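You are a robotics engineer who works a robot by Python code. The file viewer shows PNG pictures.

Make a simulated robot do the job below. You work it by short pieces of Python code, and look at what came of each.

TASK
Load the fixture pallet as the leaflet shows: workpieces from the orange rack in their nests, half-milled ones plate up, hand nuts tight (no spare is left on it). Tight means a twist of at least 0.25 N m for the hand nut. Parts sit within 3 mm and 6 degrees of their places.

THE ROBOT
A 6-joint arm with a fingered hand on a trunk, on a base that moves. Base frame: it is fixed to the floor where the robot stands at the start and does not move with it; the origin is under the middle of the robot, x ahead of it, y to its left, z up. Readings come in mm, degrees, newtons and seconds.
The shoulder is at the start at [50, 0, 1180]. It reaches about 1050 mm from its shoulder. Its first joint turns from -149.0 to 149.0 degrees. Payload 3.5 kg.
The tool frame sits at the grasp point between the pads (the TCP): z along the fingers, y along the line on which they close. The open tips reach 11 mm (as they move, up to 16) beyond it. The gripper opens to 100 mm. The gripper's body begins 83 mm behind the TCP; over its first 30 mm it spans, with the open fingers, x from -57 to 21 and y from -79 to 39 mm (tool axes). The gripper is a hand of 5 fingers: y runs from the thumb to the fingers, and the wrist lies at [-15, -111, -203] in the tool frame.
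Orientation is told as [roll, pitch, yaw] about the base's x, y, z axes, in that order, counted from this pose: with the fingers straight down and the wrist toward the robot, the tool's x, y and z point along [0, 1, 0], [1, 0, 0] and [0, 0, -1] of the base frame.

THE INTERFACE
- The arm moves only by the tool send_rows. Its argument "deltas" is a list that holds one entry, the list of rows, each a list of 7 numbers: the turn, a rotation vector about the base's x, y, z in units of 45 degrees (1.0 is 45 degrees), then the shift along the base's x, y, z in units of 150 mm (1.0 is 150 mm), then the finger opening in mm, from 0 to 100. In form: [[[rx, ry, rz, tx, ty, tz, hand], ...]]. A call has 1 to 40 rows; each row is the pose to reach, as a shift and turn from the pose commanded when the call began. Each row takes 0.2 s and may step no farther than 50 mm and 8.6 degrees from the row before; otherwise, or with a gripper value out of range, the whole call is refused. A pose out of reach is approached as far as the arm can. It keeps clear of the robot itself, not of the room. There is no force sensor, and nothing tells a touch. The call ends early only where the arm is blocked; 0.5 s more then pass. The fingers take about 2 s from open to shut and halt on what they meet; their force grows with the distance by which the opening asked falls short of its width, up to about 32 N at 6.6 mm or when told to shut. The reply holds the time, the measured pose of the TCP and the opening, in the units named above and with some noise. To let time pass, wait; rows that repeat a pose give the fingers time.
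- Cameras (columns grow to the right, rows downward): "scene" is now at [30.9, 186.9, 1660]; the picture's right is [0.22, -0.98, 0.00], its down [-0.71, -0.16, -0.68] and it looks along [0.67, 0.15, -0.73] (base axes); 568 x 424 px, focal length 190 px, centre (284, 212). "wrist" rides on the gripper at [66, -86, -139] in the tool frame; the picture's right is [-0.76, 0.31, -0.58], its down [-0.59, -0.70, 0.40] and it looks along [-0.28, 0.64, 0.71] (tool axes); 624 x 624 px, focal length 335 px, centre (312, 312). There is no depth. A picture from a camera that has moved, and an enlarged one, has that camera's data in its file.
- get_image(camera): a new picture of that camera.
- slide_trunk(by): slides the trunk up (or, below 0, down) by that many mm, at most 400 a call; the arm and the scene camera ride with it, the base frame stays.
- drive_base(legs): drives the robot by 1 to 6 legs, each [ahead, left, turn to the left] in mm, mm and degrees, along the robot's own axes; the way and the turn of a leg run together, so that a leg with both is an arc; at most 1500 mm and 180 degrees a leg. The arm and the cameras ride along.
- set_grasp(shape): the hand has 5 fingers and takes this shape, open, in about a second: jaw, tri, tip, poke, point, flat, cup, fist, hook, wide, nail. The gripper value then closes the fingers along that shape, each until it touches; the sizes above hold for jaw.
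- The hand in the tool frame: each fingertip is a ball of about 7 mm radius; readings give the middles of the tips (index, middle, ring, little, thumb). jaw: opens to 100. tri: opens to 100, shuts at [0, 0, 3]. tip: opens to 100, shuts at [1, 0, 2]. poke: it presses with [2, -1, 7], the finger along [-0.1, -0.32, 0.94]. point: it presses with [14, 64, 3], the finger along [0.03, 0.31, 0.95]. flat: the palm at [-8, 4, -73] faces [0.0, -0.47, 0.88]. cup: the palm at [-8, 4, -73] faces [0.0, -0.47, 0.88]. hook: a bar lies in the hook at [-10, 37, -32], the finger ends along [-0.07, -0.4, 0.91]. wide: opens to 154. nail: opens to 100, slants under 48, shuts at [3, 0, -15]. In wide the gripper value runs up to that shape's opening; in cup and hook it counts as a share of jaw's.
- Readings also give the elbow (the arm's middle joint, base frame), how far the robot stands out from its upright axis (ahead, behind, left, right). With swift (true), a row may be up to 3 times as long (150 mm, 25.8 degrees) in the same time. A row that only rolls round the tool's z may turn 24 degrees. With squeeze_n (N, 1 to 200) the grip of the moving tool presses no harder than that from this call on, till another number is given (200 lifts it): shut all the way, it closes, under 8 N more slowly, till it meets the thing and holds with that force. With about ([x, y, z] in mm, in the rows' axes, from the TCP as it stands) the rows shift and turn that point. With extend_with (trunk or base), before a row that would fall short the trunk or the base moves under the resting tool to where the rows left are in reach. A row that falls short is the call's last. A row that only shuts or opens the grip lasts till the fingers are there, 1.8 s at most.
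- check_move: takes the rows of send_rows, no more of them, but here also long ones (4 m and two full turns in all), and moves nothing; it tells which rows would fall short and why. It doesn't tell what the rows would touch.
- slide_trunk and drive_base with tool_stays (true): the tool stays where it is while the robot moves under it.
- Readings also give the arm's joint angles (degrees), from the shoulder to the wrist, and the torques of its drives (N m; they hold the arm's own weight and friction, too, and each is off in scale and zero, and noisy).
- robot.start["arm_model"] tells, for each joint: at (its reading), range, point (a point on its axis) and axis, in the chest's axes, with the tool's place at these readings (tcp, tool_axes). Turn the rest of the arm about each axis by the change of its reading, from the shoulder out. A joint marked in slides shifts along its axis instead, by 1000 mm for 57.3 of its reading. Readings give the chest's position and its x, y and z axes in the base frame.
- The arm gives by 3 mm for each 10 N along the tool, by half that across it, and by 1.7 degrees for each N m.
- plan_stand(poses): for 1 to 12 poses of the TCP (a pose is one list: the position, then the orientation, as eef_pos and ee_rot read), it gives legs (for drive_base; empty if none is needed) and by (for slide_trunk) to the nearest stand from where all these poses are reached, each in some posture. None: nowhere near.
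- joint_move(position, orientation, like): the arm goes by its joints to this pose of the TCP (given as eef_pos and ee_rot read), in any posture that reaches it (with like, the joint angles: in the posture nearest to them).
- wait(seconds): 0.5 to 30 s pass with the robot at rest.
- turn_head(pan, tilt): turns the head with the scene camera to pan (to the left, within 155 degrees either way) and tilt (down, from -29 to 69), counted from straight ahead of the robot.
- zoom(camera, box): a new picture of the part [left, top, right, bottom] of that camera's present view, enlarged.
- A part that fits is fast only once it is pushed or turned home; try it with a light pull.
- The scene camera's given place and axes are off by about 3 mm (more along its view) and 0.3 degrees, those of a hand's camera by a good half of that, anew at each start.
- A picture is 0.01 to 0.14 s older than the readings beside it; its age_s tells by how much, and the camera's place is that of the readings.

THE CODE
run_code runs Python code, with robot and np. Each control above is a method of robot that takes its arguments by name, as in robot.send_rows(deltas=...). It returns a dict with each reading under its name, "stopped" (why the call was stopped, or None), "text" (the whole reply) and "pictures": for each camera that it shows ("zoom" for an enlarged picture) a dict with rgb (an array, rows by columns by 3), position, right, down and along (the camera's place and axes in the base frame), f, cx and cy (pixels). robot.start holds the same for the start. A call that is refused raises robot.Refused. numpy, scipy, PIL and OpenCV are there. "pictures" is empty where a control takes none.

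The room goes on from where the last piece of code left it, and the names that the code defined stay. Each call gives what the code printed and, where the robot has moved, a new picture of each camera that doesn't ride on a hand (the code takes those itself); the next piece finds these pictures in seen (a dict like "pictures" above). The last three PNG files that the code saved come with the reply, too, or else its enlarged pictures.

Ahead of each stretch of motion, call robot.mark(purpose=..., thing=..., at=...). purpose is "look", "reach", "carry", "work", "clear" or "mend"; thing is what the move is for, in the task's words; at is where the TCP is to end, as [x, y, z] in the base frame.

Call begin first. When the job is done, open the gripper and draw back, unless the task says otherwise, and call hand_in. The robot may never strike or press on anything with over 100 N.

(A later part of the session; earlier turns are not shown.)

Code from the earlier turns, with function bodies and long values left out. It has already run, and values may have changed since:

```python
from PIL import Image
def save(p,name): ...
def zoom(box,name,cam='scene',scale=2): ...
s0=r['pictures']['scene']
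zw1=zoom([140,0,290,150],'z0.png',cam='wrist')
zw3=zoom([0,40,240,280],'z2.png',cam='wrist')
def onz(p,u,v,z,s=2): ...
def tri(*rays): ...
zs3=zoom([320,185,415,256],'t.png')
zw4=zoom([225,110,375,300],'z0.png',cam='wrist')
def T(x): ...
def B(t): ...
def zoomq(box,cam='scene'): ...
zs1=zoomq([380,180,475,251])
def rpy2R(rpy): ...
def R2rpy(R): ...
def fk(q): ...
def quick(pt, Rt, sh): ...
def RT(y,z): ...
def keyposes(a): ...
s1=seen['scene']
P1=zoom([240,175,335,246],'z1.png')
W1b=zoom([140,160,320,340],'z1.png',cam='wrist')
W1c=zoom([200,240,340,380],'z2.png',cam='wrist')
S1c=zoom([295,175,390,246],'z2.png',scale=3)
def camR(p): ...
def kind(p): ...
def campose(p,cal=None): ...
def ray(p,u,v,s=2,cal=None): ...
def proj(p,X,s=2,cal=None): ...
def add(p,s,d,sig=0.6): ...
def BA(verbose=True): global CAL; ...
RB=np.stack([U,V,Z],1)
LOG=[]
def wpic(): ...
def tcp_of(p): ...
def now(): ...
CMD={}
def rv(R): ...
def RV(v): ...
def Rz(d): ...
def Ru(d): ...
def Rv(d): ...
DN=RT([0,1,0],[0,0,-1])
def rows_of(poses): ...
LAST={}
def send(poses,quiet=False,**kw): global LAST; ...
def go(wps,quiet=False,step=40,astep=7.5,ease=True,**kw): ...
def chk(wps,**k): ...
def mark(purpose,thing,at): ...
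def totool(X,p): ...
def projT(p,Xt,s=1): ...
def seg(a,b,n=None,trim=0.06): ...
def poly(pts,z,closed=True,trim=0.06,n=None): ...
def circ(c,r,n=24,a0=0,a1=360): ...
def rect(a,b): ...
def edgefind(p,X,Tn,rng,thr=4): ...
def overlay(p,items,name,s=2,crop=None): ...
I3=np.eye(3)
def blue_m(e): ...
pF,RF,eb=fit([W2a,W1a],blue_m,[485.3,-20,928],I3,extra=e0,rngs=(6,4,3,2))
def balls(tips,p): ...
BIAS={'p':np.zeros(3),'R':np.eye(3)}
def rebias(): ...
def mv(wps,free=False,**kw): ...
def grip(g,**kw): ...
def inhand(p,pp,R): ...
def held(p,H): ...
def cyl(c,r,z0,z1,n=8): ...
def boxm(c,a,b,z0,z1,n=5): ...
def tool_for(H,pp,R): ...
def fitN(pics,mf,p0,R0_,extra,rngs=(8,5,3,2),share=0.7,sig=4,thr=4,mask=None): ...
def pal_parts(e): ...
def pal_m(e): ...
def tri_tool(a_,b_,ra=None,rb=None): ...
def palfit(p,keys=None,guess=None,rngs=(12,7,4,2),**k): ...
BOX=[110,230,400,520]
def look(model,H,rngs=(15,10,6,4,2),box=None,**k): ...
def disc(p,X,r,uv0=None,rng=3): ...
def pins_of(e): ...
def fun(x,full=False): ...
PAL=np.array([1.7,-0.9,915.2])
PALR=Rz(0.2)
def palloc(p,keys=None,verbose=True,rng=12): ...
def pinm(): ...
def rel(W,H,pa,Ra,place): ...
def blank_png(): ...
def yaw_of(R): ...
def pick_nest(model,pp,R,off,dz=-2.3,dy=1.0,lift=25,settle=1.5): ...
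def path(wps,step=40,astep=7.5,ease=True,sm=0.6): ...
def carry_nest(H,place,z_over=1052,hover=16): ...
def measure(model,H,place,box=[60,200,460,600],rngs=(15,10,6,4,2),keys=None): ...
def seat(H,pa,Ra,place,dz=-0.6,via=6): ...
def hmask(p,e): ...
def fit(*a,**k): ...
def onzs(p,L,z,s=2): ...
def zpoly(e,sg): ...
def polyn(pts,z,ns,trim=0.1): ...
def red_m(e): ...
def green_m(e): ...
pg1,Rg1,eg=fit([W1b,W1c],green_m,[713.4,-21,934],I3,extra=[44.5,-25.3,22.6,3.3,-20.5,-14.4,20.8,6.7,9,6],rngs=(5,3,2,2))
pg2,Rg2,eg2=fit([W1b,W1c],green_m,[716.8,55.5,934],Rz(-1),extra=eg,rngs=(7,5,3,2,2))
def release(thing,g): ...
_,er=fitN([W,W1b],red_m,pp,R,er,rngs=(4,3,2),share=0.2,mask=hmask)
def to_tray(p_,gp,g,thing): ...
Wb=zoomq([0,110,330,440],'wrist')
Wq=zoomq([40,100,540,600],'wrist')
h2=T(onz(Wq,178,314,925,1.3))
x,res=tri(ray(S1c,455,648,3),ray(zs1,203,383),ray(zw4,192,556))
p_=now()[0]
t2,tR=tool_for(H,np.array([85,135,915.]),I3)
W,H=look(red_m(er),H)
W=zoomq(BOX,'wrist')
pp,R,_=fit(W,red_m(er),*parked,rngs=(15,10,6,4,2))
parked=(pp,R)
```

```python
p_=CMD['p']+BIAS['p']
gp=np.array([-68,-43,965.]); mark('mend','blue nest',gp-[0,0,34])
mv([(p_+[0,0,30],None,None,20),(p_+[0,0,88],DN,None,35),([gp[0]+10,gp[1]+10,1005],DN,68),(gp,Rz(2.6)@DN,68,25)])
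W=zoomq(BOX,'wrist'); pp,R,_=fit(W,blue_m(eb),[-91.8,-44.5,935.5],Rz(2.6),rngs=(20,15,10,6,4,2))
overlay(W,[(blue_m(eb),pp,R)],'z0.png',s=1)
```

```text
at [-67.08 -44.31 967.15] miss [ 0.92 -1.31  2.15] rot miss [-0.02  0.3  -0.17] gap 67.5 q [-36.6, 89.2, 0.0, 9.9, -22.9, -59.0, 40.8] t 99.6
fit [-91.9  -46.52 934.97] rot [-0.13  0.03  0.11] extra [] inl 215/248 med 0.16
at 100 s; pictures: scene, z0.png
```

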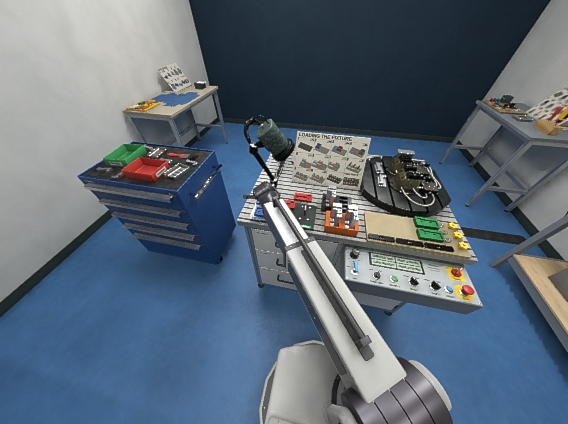

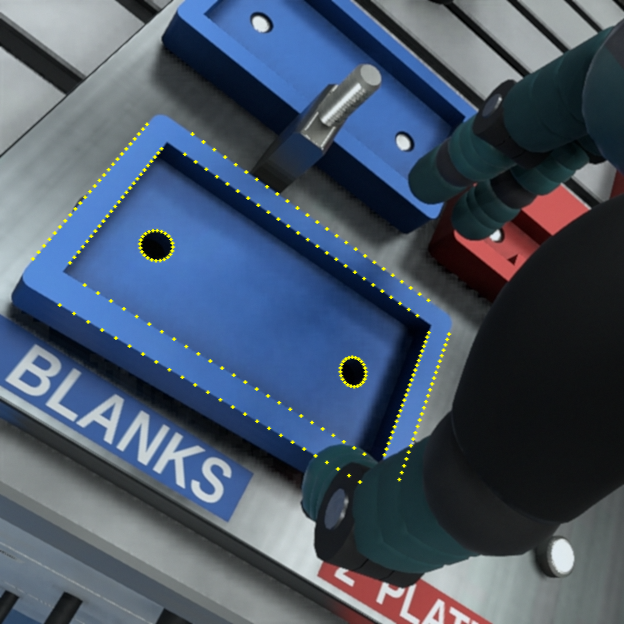

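```python
gp,gR,H=pick_nest(blue_m(eb),pp,R,24,dy=0.5,dz=-3.3,settle=1.0)
place=np.array([-111.8,-44,14.])
tp_,tR=tool_for(H,PAL+PALR@(place+[0,0,13]),PALR)
mark('mend','blue nest',tp_-[0,0,13])
mv([(gp+[0,0,6],None,None,6),(tp_,tR,None,9)])
H,pa,Ra=measure(blue_m(eb),H,place,box=[100,100,520,520])
```

```text
at [-67.25 -43.44 930.66] miss [ 0.7   1.44 -1.01] rot miss [0.1  0.19 0.1 ] gap 67.5 q [-36.7, 86.0, 0.0, 10.0, -23.5, -55.9, 41.9] t 100.6
grip gap 49.2 tips [[8.4, 29.8, 3.5], [-9.2, 30.1, 3.5], [-24.1, -16.8, -42.8], [-32.8, -16.1, -52.3], [0.0, -35.7, 2.7]] at [-67.24 -43.57 930.84] t 101.9
40.6 [[7.4, 29.3, 4.6], [-9.4, 29.6, 3.8], [-23.2, -19.9, -53.1], [-31.2, -17.0, -62.1], [0.1, -33.7, 4.3]]
fit [-91.03 -44.99 937.18] rot [ 1.45 -0.37 -1.62] extra [] inl 183/248 med 0.16
H [23.3  -0.19 -3.98] [ 1.31 -0.4  -1.62]
at [-87.27 -42.   936.16] miss [-0.57  2.46 -1.88] rot miss [ 0.62 -0.04  0.04] gap 39.8 q [-37.9, 86.8, 0.0, 10.8, -23.8, -58.1, 43.6] t 104.4
fit [-111.41  -43.43  938.88] rot [ 0.04 -2.75  1.18] extra [] inl 182/248 med 0.17
H [24.19 -0.68 -2.56] [ 1.3  -3.16 -0.44]
pallet [-0.52  1.01 -1.37  0.04  0.01 -0.02] {'pbBL': 0.2, 'prFR': 0.0, 'st1': 0.2}
off place [-0.92  0.83 11.07] rot [ 0.61 -2.8   1.25]
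at 104 s; pictures: scene, z0.png
```

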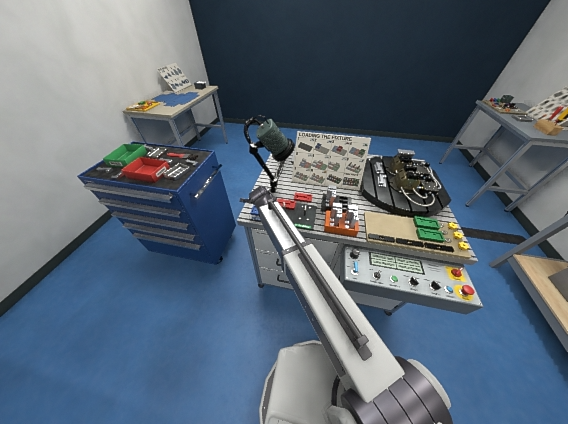

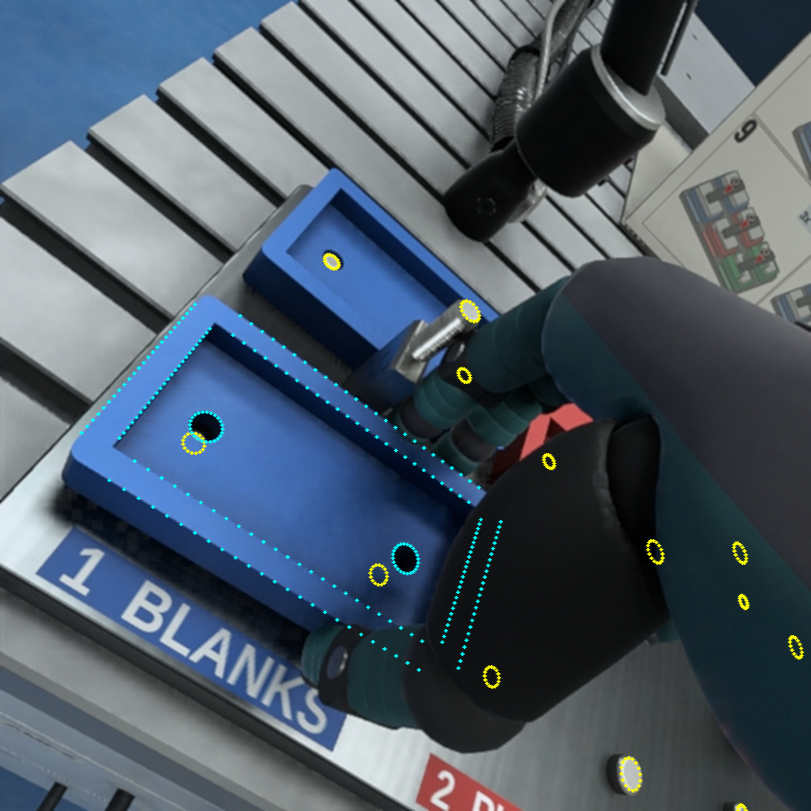

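```python
seat(H,pa,Ra,place,via=8.5)
W=zoomq([100,100,520,520],'wrist'); pa,Ra=palloc(W); pp,R,_=fit(W,blue_m(eb),*held(W,H),rngs=(5,3,2)); d=Ra.T@(pp-pa)-place; print('seat',d,np.degrees(rv(Ra.T@R)))
assert np.abs(d).max()<1.2
p_=release('blue nest',72)
mv([(p_+[1,0,25],None,None,15),(p_+[3,0,76],None,None,35)],ease=False)
W=zoomq([100,160,520,580],'wrist'); pa,Ra=palloc(W); pp,R,_=fit(W,blue_m(eb),pa+Ra@place,Ra,rngs=(8,5,3,2)); d=Ra.T@(pp-pa)-place; print('seat after',d,np.degrees(rv(Ra.T@R)))
overlay(W,[(blue_m(eb),pp,R)],'z1.png',s=1)
assert np.abs(d).max()<1.5
gp=parked[0]+[22,0,32]; mark('reach','red nest',gp-[0,0,35])
mv([([gp[0]-15,gp[1]-15,1005],DN,68),(gp,DN,68,25)])
W=zoomq(BOX,'wrist'); pp,R,_=fit(W,red_m(er),*parked,rngs=(20,15,10,6,4,2)); assert np.linalg.norm(pp-parked[0])<5
gp,gR,H=pick_nest(red_m(er),pp,R,23,dy=1,dz=-3.8,settle=1.2)
mark('carry','red nest',[24,-44,927])
mv([(gp+[0,0,25],None,None,12)]); W,H=look(red_m(er),H)
overlay(W,[(red_m(er),*held(W,H))],'z0.png',s=1)
```

```text
pallet [ 0.3   1.17  1.16  0.01  0.06 -0.18] {'pbBL': 0.9, 'pbFL': 1.2, 'prFR': 0.4, 'st1': 0.8}
fit [-109.13  -44.27  934.87] rot [-0.12  1.56 -0.05] extra [] inl 184/248 med 0.15
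seat [ 0.64 -0.51  4.39] [-0.05  1.66  0.21]
Traceback (most recent call last):
  File "code53", line 3, in <module>
    assert np.abs(d).max()<1.2
           ^^^^^^^^^^^^^^^^^^^
AssertionError
at 106 s; pictures: scene, 238_zoom.png
```

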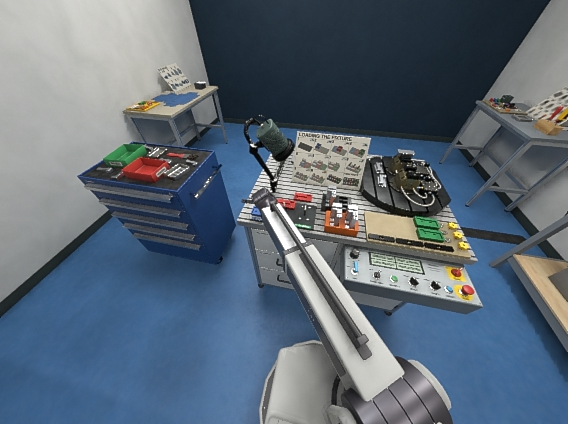

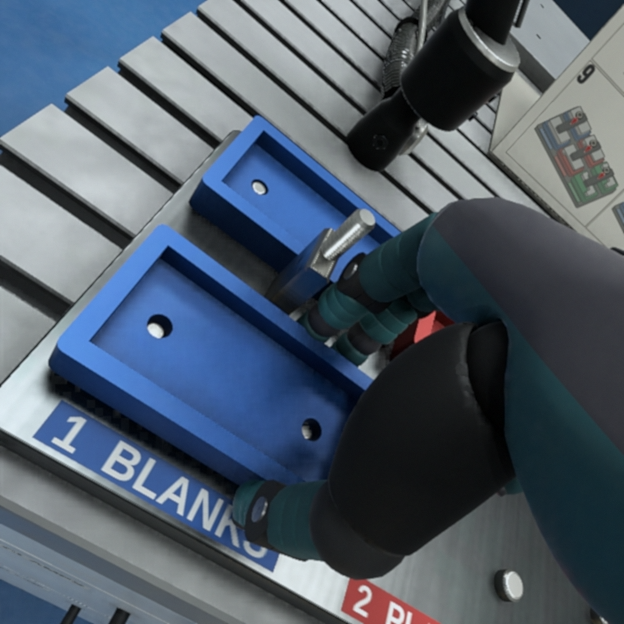

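```python
print(now()[0]-CMD['p']-BIAS['p'],LAST['fingertips'])
H2=inhand(W,pp,R); print(H2[0],np.degrees(rv(DN@H2[1])))
mark('work','blue nest',CMD['p']+BIAS['p'])
c=CMD['p'].copy(); sh=np.array([-0.8,0.7,0])
go([(c+[0,0,4.5],None,None,5),(c+sh+[0,0,4.5],None,None,1),(c+sh+[0,0,0],None,None,2.5)],ease=False,quiet=True)
def seatchk(model,H,place,box=[100,100,520,520],rngs=(6,4,3,2),guess=None):
    W=zoomq(box,'wrist'); pa,Ra=palloc(W); pp,R,_=fit(W,model,*(guess or held(W,H)),rngs=rngs); d=Ra.T@(pp-pa)-place; print('seat',d,np.degrees(rv(Ra.T@R)))
    overlay(W,[(model,pp,R)],'z0.png',s=1); return d,inhand(W,pp,R),pa,Ra
d,H,pa,Ra=seatchk(blue_m(eb),H2,place)
```

```text
[ 1.12 -0.18  7.03] [[8.2, 29.8, 3.5], [-9.2, 30.0, 4.2], [-23.0, -20.0, -55.4], [-31.7, -16.3, -62.9], [0.1, -33.7, 4.3]]
[24.   -0.5  -3.14] [ 1.19 -1.59 -0.47]
pallet [ 0.29  1.09 -0.68 -0.02 -0.03 -0.11] {'pbBL': 0.7, 'pbFL': 1.6, 'prFR': 0.4, 'st1': 0.5}
fit [-109.59  -44.16  932.81] rot [0.03 0.   0.2 ] extra [] inl 184/248 med 0.14
seat [ 0.16 -0.18  4.33] [-0.11  1.62  0.35]
at 107 s; pictures: scene, z0.png
```

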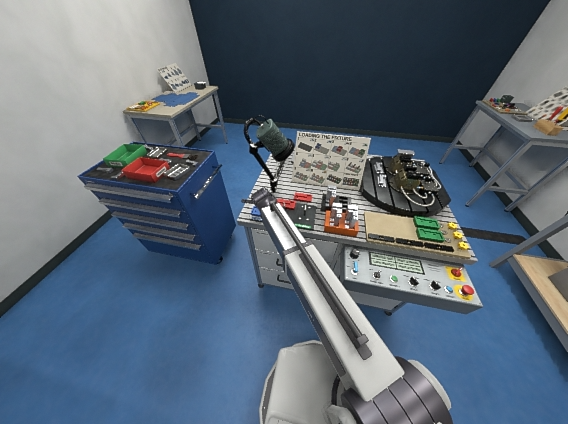

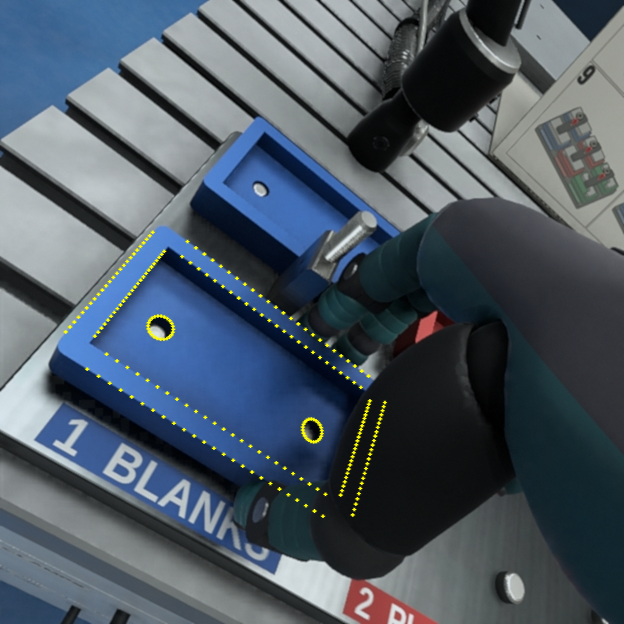

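```python
Za=zoom([150,270,254,374],'z0.png',cam='wrist',scale=1)
Zb=zoom([270,220,400,360],'z1.png',cam='wrist',scale=1.5 and 2)
overlay(Za,[(pinm(),pa,Ra),(blue_m(eb),*held(Za,H))],'z0.png',s=1.2)
print(LAST['fingertips'],LAST['joint torques'],now()[0]-CMD['p']-BIAS['p'],np.degrees(rv(now()[1]@(BIAS['R']@CMD['R']).T)))
```

```text
[[8.2, 29.8, 3.5], [-9.2, 30.0, 4.2], [-23.0, -20.0, -55.4], [-31.7, -16.3, -62.9], [0.1, -33.7, 4.3]] [-0.8, 13.11, 1.72, 0.2, 0.18, 0.02, 0.17] [ 1.11 -0.5   4.99] [-0.08  0.02  0.11]
at 107 s; pictures: z1.png, z0.png
```

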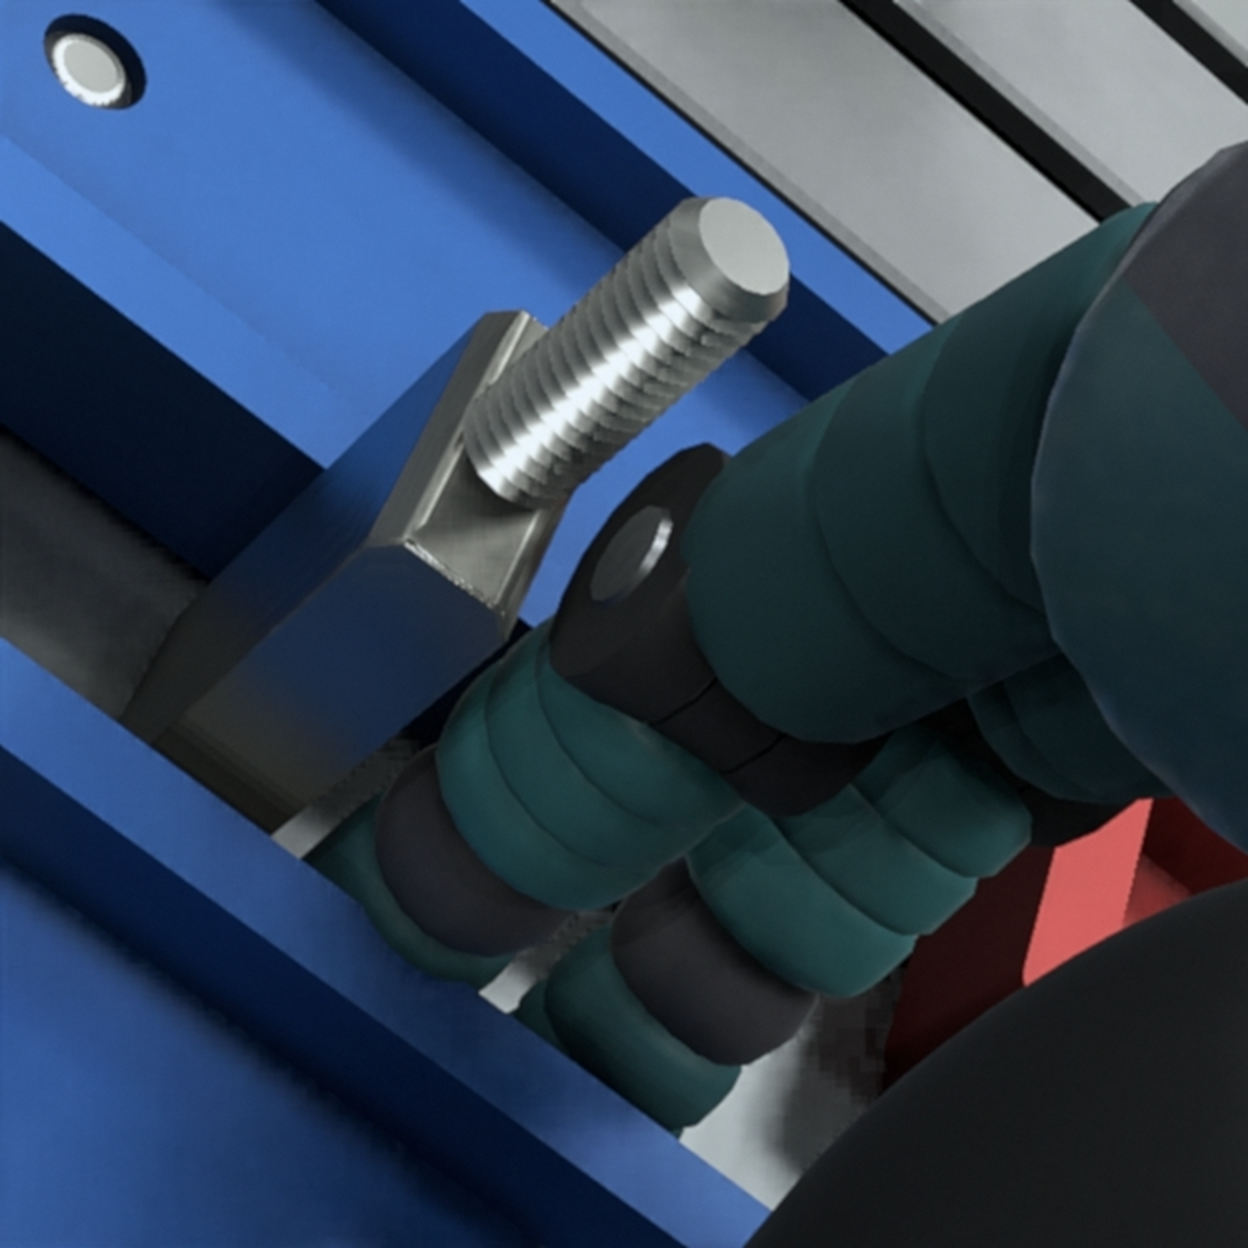

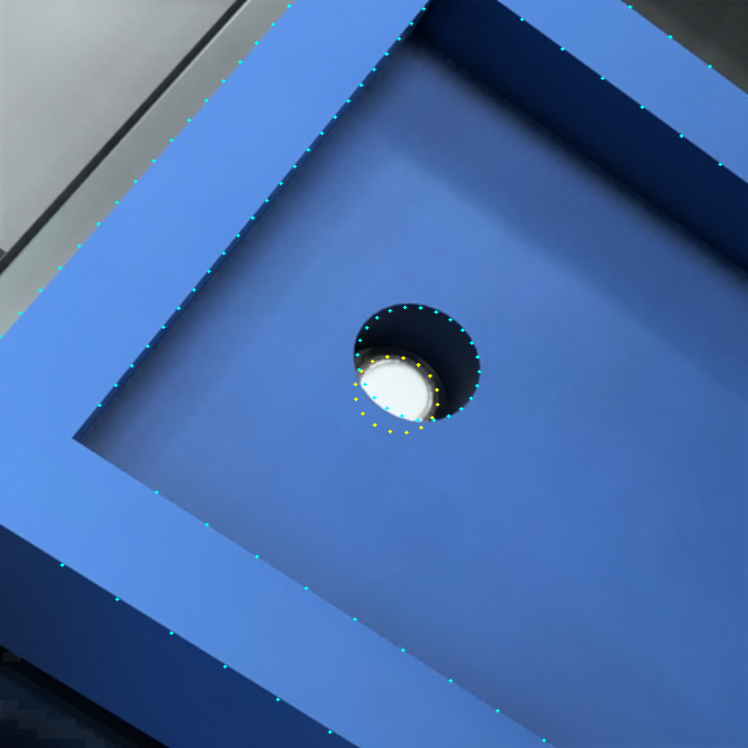

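```python
def ontool(p,u,v,s,x=8):
    o,d=ray(p,u,v,s); t,R=tcp_of(p); o=(T(o)-t)@R; d=(d@RB)@R; return o+d*(x-o[0])/d[0]
print('DIP',ontool(Zb,478,850,2),'mid',ontool(Zb,585,770,2),'PIP screw',ontool(Zb,632,552,2,16),'PIP',ontool(Zb,715,630,2),'prox',ontool(Zb,930,480,2))
t,R=tcp_of(Zb)
print('back nest front top edge',(pa+Ra@np.array([-90,16,14])-t)@R,'post top corner',(pa+Ra@np.array([-107,11,40])-t)@R,(pa+Ra@np.array([-107,-11,40])-t)@R,'stud',(pa+Ra@np.array([-108,0,62])-t)@R)
print(LOG[-4][0]['joint torques'],LOG[-3][0]['joint torques'],LOG[-2][0]['joint torques'],LOG[-1][0]['joint torques'])
```

```text
DIP [ 8.   35.67 -5.53] mid [  8.    36.81 -16.01] PIP screw [ 16.    41.3  -28.04] PIP [  8.    43.18 -25.9 ] prox [  8.    43.58 -44.28]
back nest front top edge [ 1.17 59.23 -1.49] post top corner [ 19.65  53.84 -26.38] [ 19.88  31.85 -25.86] stud [ 22.    42.35 -48.02]
[0.26, 18.24, 2.08, -1.77, -0.51, 0.45, 0.08] [-0.09, 20.08, 1.76, -1.55, -0.4, 0.57, 0.1] [-0.42, 12.65, 2.0, -2.67, 0.19, -0.58, 0.07] [-0.8, 13.11, 1.72, 0.2, 0.18, 0.02, 0.17]
at 107 s; pictures: none, as the robot has not moved
```

```python
g0=held(Zb,H)
send([(CMD['p']+[0,0,3.5],CMD['R'],0)],quiet=True)
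grip(72)
d,H,pa,Ra=seatchk(blue_m(eb),H,place,guess=(g0[0]-[0,0,2],I3),rngs=(12,8,5,3,2))
```

```text
grip gap 72.7 tips [[9.3, 43.3, 3.5], [-8.8, 46.0, 2.6], [-23.6, -17.9, -42.1], [-33.2, -16.1, -50.9], [0.3, -43.8, 3.3]] at [-86.6 -44.6 928.9] t 108.9
pallet [-0.32 -0.01  0.46 -0.01 -0.01 -0.03] {'pbBL': 0.3, 'pbFL': 0.4, 'pbFR': 0.3, 'prFR': 0.2, 'st1': 0.4}
fit [-110.73  -43.97  927.34] rot [1.66 0.01 0.09] extra [] inl 161/248 med 0.13
seat [-0.43  1.26 -2.3 ] [ 1.67  0.02 -0.08]
at 109 s; pictures: scene, z0.png
```

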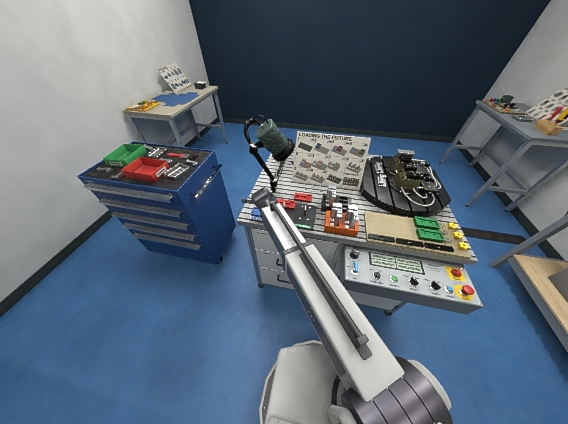

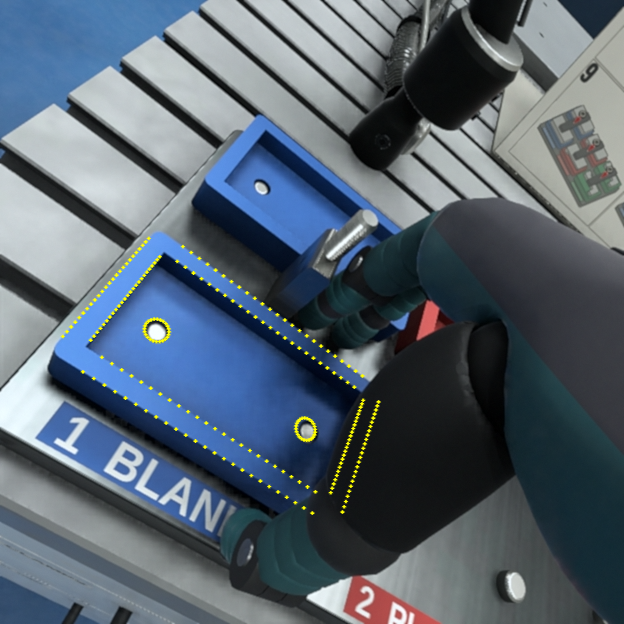

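```python
p_=CMD['p']+BIAS['p']; mark('clear','blue nest',p_+[0,0,76])
mv([(p_+[1,0,25],None,None,15),(p_+[3,0,74],None,None,35)],ease=False)
W=zoomq([100,160,520,580],'wrist'); pa,Ra=palloc(W); pp,R,_=fit(W,blue_m(eb),pa+Ra@place,Ra,rngs=(5,3,2)); d=Ra.T@(pp-pa)-place; print('seat after',d,np.degrees(rv(Ra.T@R)))
overlay(W,[(blue_m(eb),pp,R)],'z1.png',s=1)
assert np.abs(d).max()<1.5
rebias()
gp=parked[0]+[22,0,32]; mark('reach','red nest',gp-[0,0,35])
mv([([gp[0]-15,gp[1]-15,1005],DN,68),(gp,DN,68,25)])
W=zoomq(BOX,'wrist'); pp,R,_=fit(W,red_m(er),*parked,rngs=(20,15,10,6,4,2)); assert np.linalg.norm(pp-parked[0])<5
gp,gR,H=pick_nest(red_m(er),pp,R,23,dy=1,dz=-3.8,settle=1.2)
mark('carry','red nest',[24,-44,927])
mv([(gp+[0,0,25],None,None,12)]); W,H=look(red_m(er),H)
overlay(W,[(red_m(er),*held(W,H))],'z0.png',s=1)
```

```text
at [ -83.14  -42.55 1003.15] miss [1.14 0.14 2.35] rot miss [-0.38  0.12  0.14] gap 70.4 q [-37.0, 92.5, 0.0, 10.5, -20.0, -62.5, 41.8] t 110.2
pallet [ 0.4   1.12 -0.26  0.01  0.04 -0.12] {'pbBL': 0.2, 'pbBR': 0.3, 'pbFL': 0.2, 'pbFR': 0.4, 'prBL': 0.1, 'prFR': 0.2, 'pgFL': 0.2, 'pgFR': 0.4, 'st1': 0.2}
fit [-109.75  -43.65  927.99] rot [ 0.67 -0.37 -0.08] extra [] inl 193/248 med 0.21
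seat after [-0.12  0.3  -1.02] [ 0.67 -0.37 -0.08]
at [109.23 132.82 946.37] miss [ 0.24 -1.71 -0.8 ] rot miss [ 0.07 -0.14  0.02] gap 66.6 q [-17.6, 87.6, 0.0, 14.6, -13.2, -52.4, 22.2] t 112.6
fit [ 86.85 135.73 913.51] rot [-0.06  0.16  0.08] extra [] inl 214/247 med 0.20
at [108.14 137.35 911.66] miss [-1.71  0.56  1.94] rot miss [-0.01  0.03 -0.07] gap 66.7 q [-17.5, 84.9, 0.0, 15.0, -13.5, -49.9, 22.7] t 113.7
grip gap 51.0 tips [[9.3, 31.3, 3.8], [-9.4, 30.5, 3.7], [-23.5, -16.8, -43.3], [-32.4, -16.0, -49.8], [-0.1, -34.8, 2.6]] at [108.16 135.57 911.03] t 115.0
42.8 [[9.3, 31.3, 3.8], [-9.4, 30.5, 3.7], [-23.0, -20.3, -54.0], [-31.2, -17.7, -61.6], [-0.7, -33.7, 2.9]]
fit [ 85.43 136.09 912.73] rot [ 0.3  -0.09 -0.34] extra [] inl 184/247 med 0.21
H [22.72  0.46 -1.4 ] [ 0.39 -0.14 -0.34]
at [108.35 137.4  935.03] miss [-1.5   0.61  0.31] rot miss [ 0.05 -0.13 -0.16] gap 42.1 q [-17.5, 86.7, 0.0, 14.9, -13.4, -51.5, 22.3] t 117.2
fit [ 85.31 137.86 935.05] rot [ 0.85 -2.39 -0.22] extra [] inl 185/247 med 0.18
H [23.04  0.45 -0.08] [ 1.25 -2.53 -0.55]
at 117 s; pictures: scene, z1.png, z0.png
```

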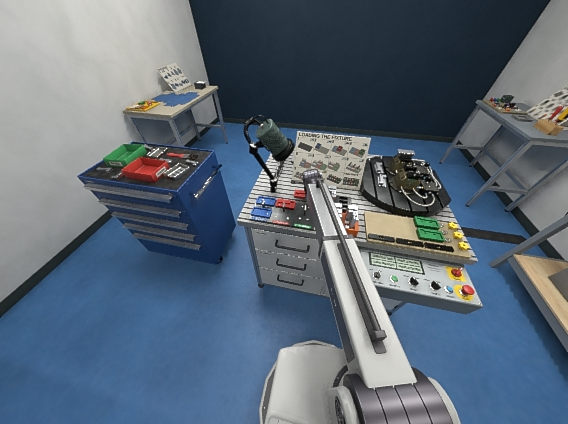

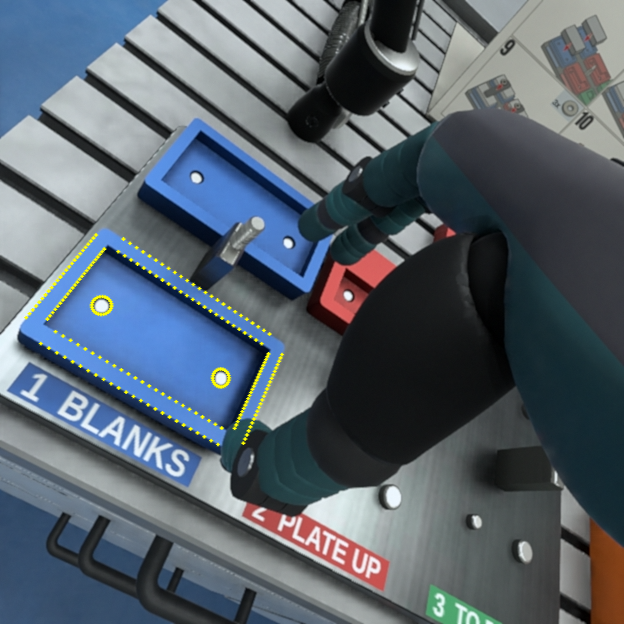

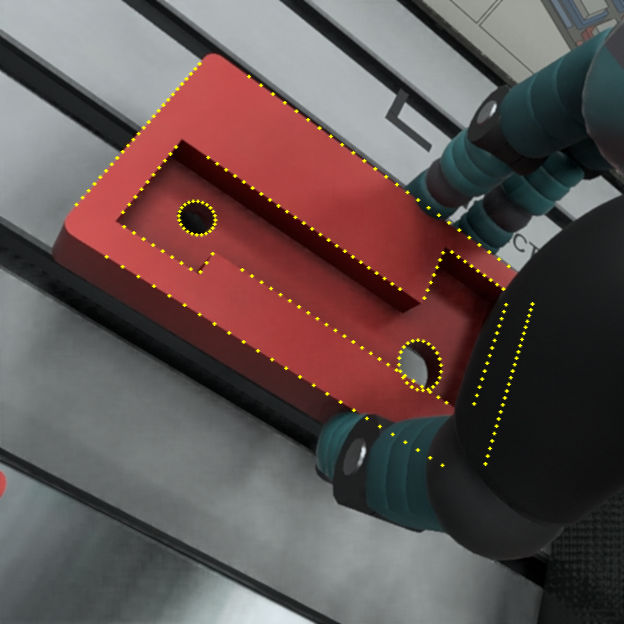

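```python
place=np.array([0,-44+0.25,14.])
tp_,tR=tool_for(H,PAL+PALR@(place+[0,0,17]),PALR); p_=CMD['p']+BIAS['p']
mv([([p_[0],p_[1],985],None,None,25),([p_[0]-10,p_[1]-25,1014],None,None,30),([tp_[0]+6,tp_[1]+10,1012],tR,None,32),([tp_[0],tp_[1],988],tR,None,25),(tp_,tR,None,20)])
H,pa,Ra=measure(red_m(er),H,place,box=[40,100,540,600],rngs=(25,15,10,6,4,2))
```

```text
at [ 23.86 -44.58 944.98] miss [-1.01  0.23 -0.13] rot miss [-0.31  0.06 -0.  ] gap 41.7 q [-29.1, 87.2, 0.0, 7.2, -17.1, -55.1, 34.9] t 120.3
fit [  0.47 -44.5  944.52] rot [-0.7  -3.57  0.36] extra [] inl 190/247 med 0.10
H [23.35  0.41  1.51] [ 0.51 -6.11 -0.26]
pallet [ 0.21 -0.4   0.32 -0.02  0.   -0.13] {'pbBR': 0.2, 'pbFR': 0.5, 'prBL': 0.3, 'pgFR': 0.3, 'st2': 0.2}
off place [-1.51  0.54 14.98] rot [-1.   -3.52  0.47]
at 120 s; pictures: scene, z0.png
```

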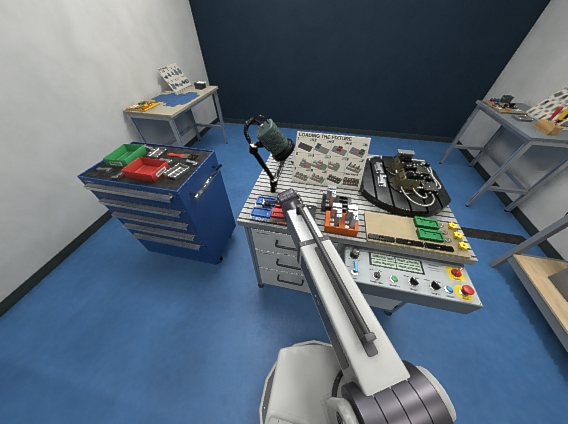

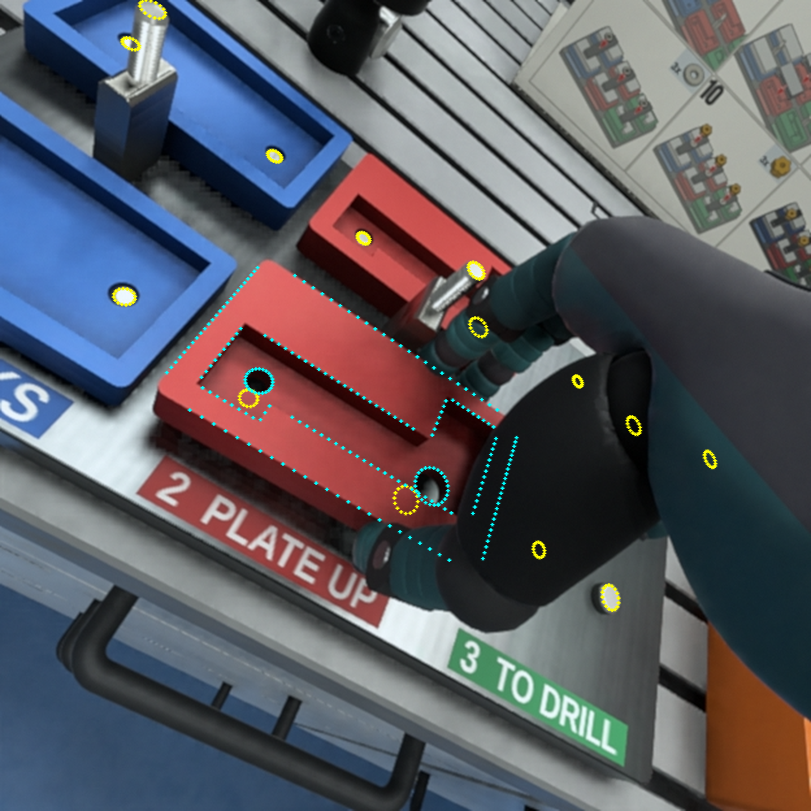

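```python
seat(H,pa,Ra,place,via=8.5,dz=0.3)
d,H,pa,Ra=seatchk(red_m(er),H,place,box=[40,100,540,600])
```

```text
pallet [-0.05  0.25  0.43 -0.03  0.03 -0.07] {'pbBR': 0.3, 'pbFR': 0.3, 'prBL': 0.2, 'prFL': 0.3, 'prFR': 0.8, 'pgFR': 0.6, 'st2': 0.4}
fit [  2.02 -44.48 930.33] rot [-0.04 -0.06  0.16] extra [] inl 173/247 med 0.12
seat [ 0.27 -0.09  0.68] [ 0.03 -0.14  0.07]
at 122 s; pictures: scene, z0.png
```

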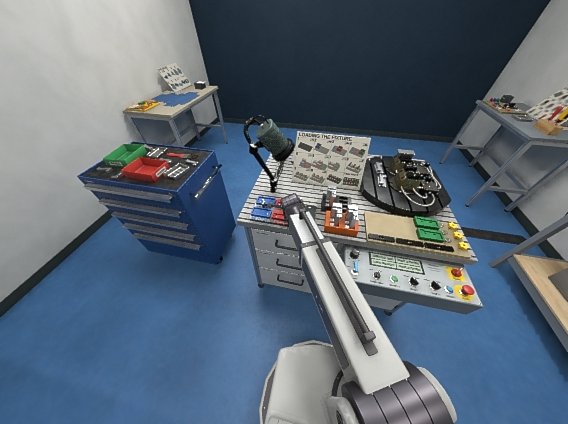

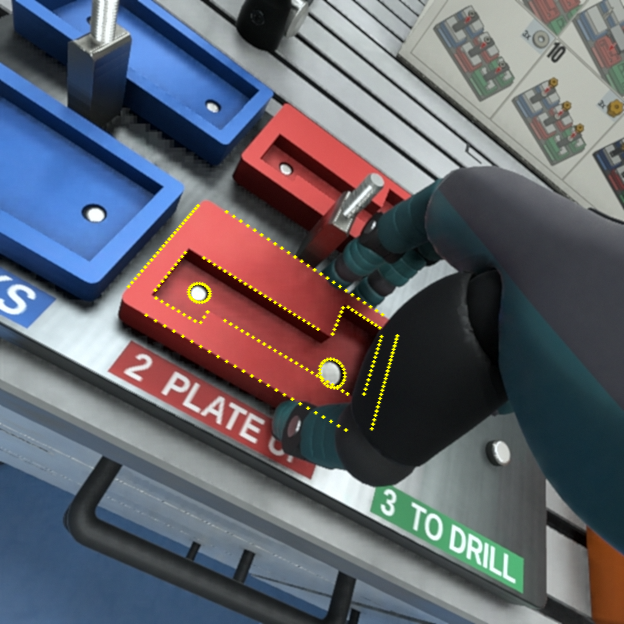

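```python
p_=release('red nest',72)
LEAN=Rv(14)@DN
gp=np.array([713.6+16+8,-21.5,965]); mark('reach','green nest',[729.6,-21.5,926])
mv([(p_+[2,0,30],None,None,18),(p_+[3,0,80],None,None,35),([p_[0]+45,p_[1],1042],DN,61),([190,-30,1052],DN,61),([440,gp[1],1050],DN,61),([gp[0]-25,gp[1],1015],LEAN,61),(gp,LEAN,61,30)],step=48)
W=zoomq([60,200,400,540],'wrist'); pp,R,_=fit(W,green_m(eg),pg1+[0,0,1],I3,rngs=(15,10,6,4,2)); pp2,R2,_=fit(W,green_m(eg),pg2+pp-pg1,Rg2,rngs=(8,6,4,2))
_,eg=fitN([W,W1b,W1c],green_m,pp,R,eg,rngs=(4,3,2),share=0.2,mask=hmask)
pp,R,_=fit(W,green_m(eg),pp,R,rngs=(4,2)); print(LAST['fingertips'])
overlay(W,[(green_m(eg),pp,R),(green_m(eg),pp2,R2)],'z0.png',s=1.3)
S=zoomq([240,175,335,246]); overlay(S,[(pinm(),PAL,PALR)],'z1.png',s=1.5)
```

```text
grip gap 70.7 tips [[9.2, 42.8, 3.2], [-9.1, 43.8, 3.7], [-22.5, -16.8, -40.8], [-32.9, -15.6, -49.3], [0.2, -44.3, 2.4]] at [ 26.45 -45.72 929.06] t 123.4
at [736.54 -20.94 964.83] miss [-1.06  0.56 -0.17] rot miss [ 0.24 -0.01 -0.01] gap 61.7 q [39.7, 88.2, 0.0, 13.3, 35.2, -68.6, -42.5] t 128.7
fit [712.02 -20.16 934.85] rot [ 1.04 -0.53  0.05] extra [] inl 192/247 med 0.18
fit [716.16  56.48 934.92] rot [0.12 0.19 0.11] extra [] inl 166/247 med 0.15
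[[712.09 -20.22 934.89]
 [713.6  -20.76 933.29]
 [713.63 -20.7  933.28]] [[-0.4   0.29  0.11]
 [-0.73  0.56  0.17]
 [-0.76  0.59  0.2 ]] extra [ 44.63 -25.69  22.56   3.02 -20.8  -14.82  20.95   5.79   7.36   6.05] med 0.1259045144447279
fit [712.08 -20.22 934.88] rot [-0.38  0.24  0.08] extra [] inl 193/247 med 0.14
[[8.8, 36.9, 4.0], [-8.0, 37.4, 4.3], [-24.8, -16.5, -40.9], [-33.9, -16.5, -48.4], [-0.3, -38.8, 3.0]]
at 129 s; pictures: scene, z0.png, z1.png
```

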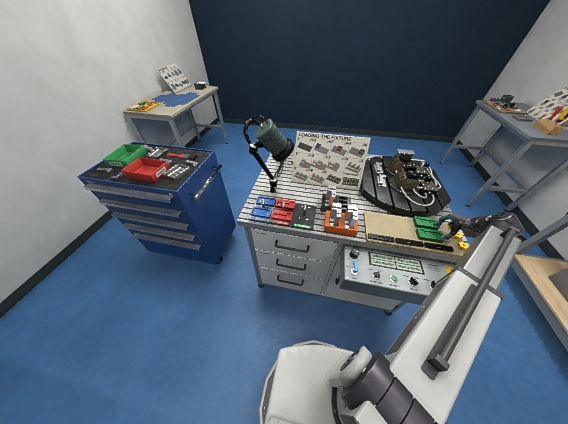

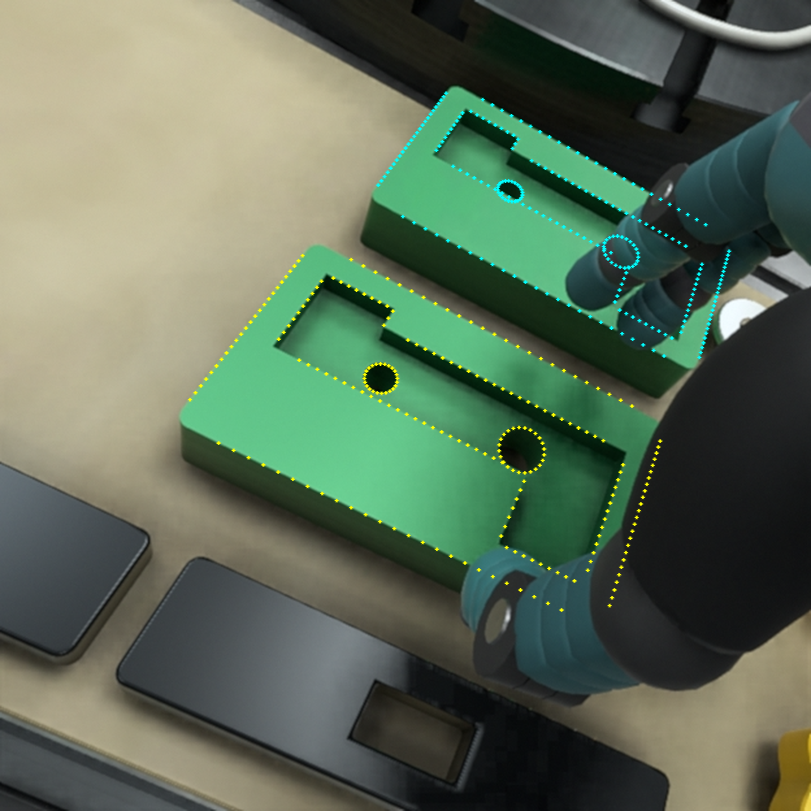

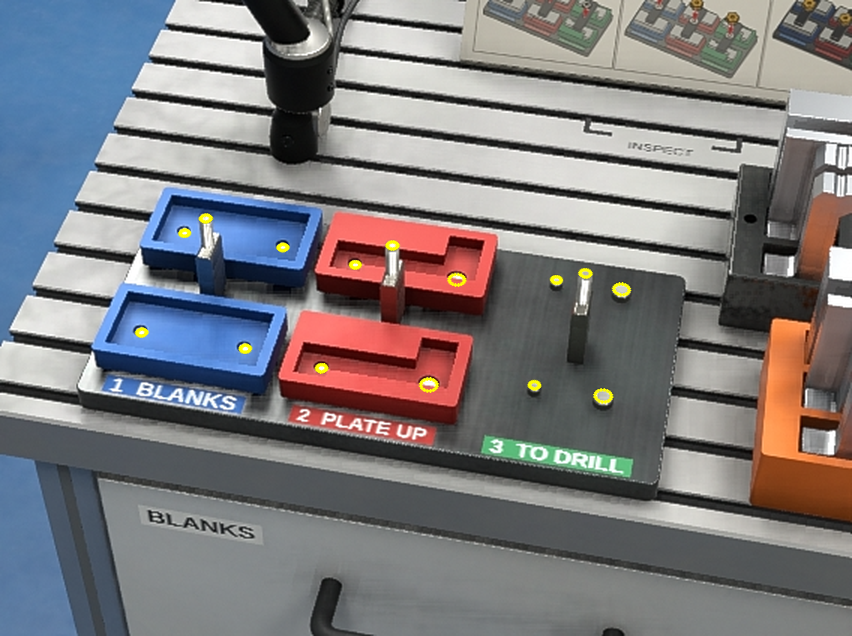

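```python
rebias(); tips=np.array(LAST['fingertips']); gapc=(pp[1]+pp2[1])/2
gR=Rv(10)@DN; gp=np.array([pp[0]+17,gapc-2.6-37.1,pp[2]-7.5]); print(gp-pp)
mv([(gp+[2,0,20],gR,None,20),(gp,gR,None,10)])
grip(0); r=robot.wait(seconds=1.3); print(r['finger_gap'],r['fingertips'])
H=(gR.T@(pp-gp),gR.T@R); W,H=look(green_m(eg),H)
mark('carry','green nest',[130,44,927])
mv([(gp+[0,0,28],None,None,12)]); W,H=look(green_m(eg),H); print(LAST['fingertips'],LAST['joint torques'])
overlay(W,[(green_m(eg),*held(W,H))],'z0.png',s=1)
```

```text
[17.   -1.35 -7.5 ]
at [729.31 -21.96 929.28] miss [ 0.23 -0.39  1.9 ] rot miss [ 0.18  0.34 -0.09] gap 61.0 q [38.5, 85.5, 0.0, 12.7, 33.3, -63.6, -44.4] t 130.0
grip gap 44.6 tips [[9.0, 31.1, 4.0], [-8.5, 30.6, 3.8], [-23.2, -19.4, -47.6], [-31.6, -18.3, -57.6], [0.1, -33.6, 2.8]] at [730.24 -22.94 929.1 ] t 131.6
43.8 [[9.0, 31.1, 4.0], [-8.5, 30.6, 3.8], [-22.9, -18.8, -55.4], [-32.0, -17.2, -63.0], [0.1, -33.6, 2.8]]
fit [713.2  -22.07 935.2 ] rot [ 0.03 -0.16 -0.16] extra [] inl 173/247 med 0.23
H [17.87  0.84 -3.01] [  0.69 -10.45   0.03]
at [730.13 -21.62 956.  ] miss [ 1.05 -0.06  0.62] rot miss [-0.12  0.1  -0.02] gap 42.7 q [38.4, 87.9, 0.0, 12.6, 32.2, -65.6, -42.8] t 133.9
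fit [712.55 -21.16 960.87] rot [ 0.9  -2.78 -0.  ] extra [] inl 172/247 med 0.20
H [18.16  0.45 -1.71] [  1.59 -13.23   0.11]
[[9.0, 31.1, 4.0], [-8.5, 30.6, 3.8], [-22.9, -18.8, -55.4], [-32.0, -17.2, -63.0], [0.1, -33.6, 2.8]] [-0.19, 21.38, 1.73, -0.84, 1.01, 0.34, 0.17]
at 134 s; pictures: scene, z0.png
```

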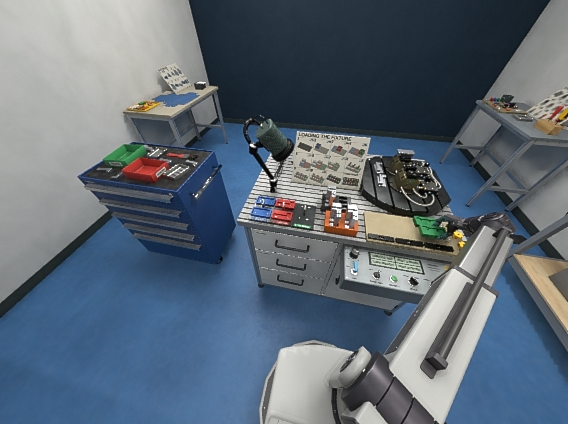

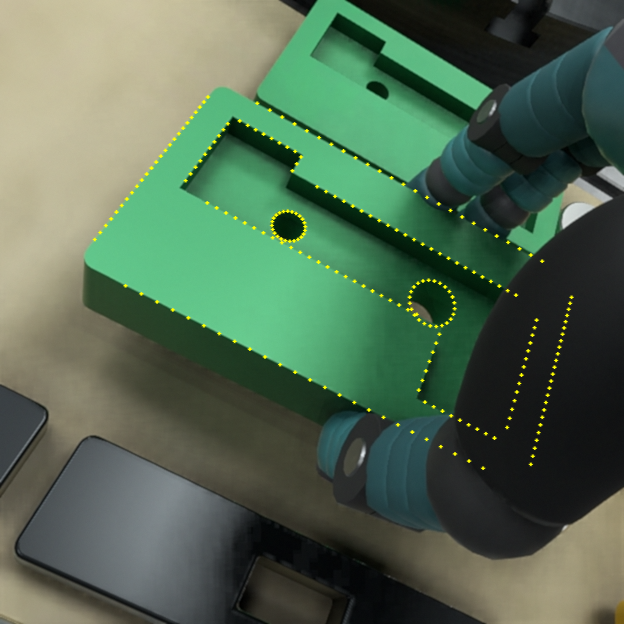

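```python
place=np.array([111.75,44+0.5,19.5])
carry_nest(H,place,z_over=1064,hover=20); print(LAST['fingertips'])
H,pa,Ra=measure(green_m(eg),H,place,box=[20,160,484,624],rngs=(25,15,10,6,4,2))
```

```text
at [131.53  42.9  949.71] miss [ 0.95 -0.56  0.82] rot miss [ 0.04 -0.17 -0.2 ] gap 41.7 q [-13.9, 87.0, 0.0, 8.9, 3.0, -49.5, 17.1] t 139.5
[[9.0, 31.1, 4.0], [-9.1, 31.5, 4.1], [-22.9, -18.8, -55.4], [-32.0, -17.2, -63.0], [0.1, -33.6, 2.8]]
fit [114.63  43.52 955.51] rot [-0.32 -0.22  0.06] extra [] inl 172/247 med 0.20
H [17.77  0.49 -1.84] [  1.27 -13.45   0.14]
pallet [-0.57 -0.39  1.47 -0.08 -0.04 -0.03] {'prBR': 0.1, 'pgFL': 0.6, 'pgFR': 0.5, 'st3': 0.5}
off place [ 1.91 -0.08 19.31] rot [-0.2  -0.34 -0.1 ]
at 140 s; pictures: scene, z0.png
```

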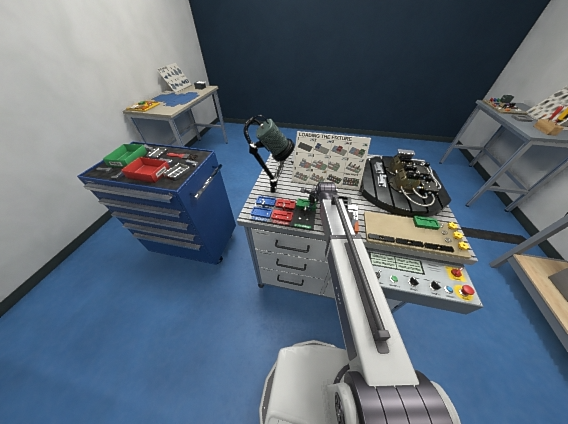

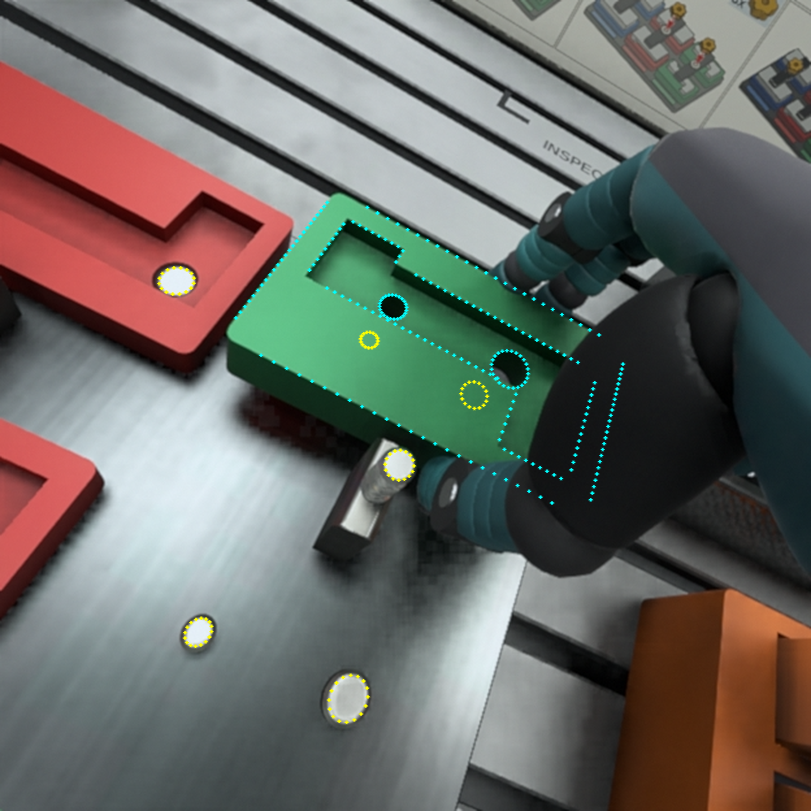

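```python
seat(H,pa,Ra,place,via=8.5,dz=0.3)
d,H,pa,Ra=seatchk(green_m(eg),H,place,box=[20,160,484,624])
```

```text
pallet [-0.84 -0.88  1.15 -0.06 -0.05 -0.1 ] {'prBR': 0.2, 'pgFL': 0.6, 'pgFR': 0.6, 'st3': 0.4}
fit [112.15  43.1  936.21] rot [-0.27 -0.26  0.09] extra [] inl 170/247 med 0.17
seat [-0.36  0.16  0.31] [-0.58 -0.19 -0.04]
at 141 s; pictures: scene, z0.png
```

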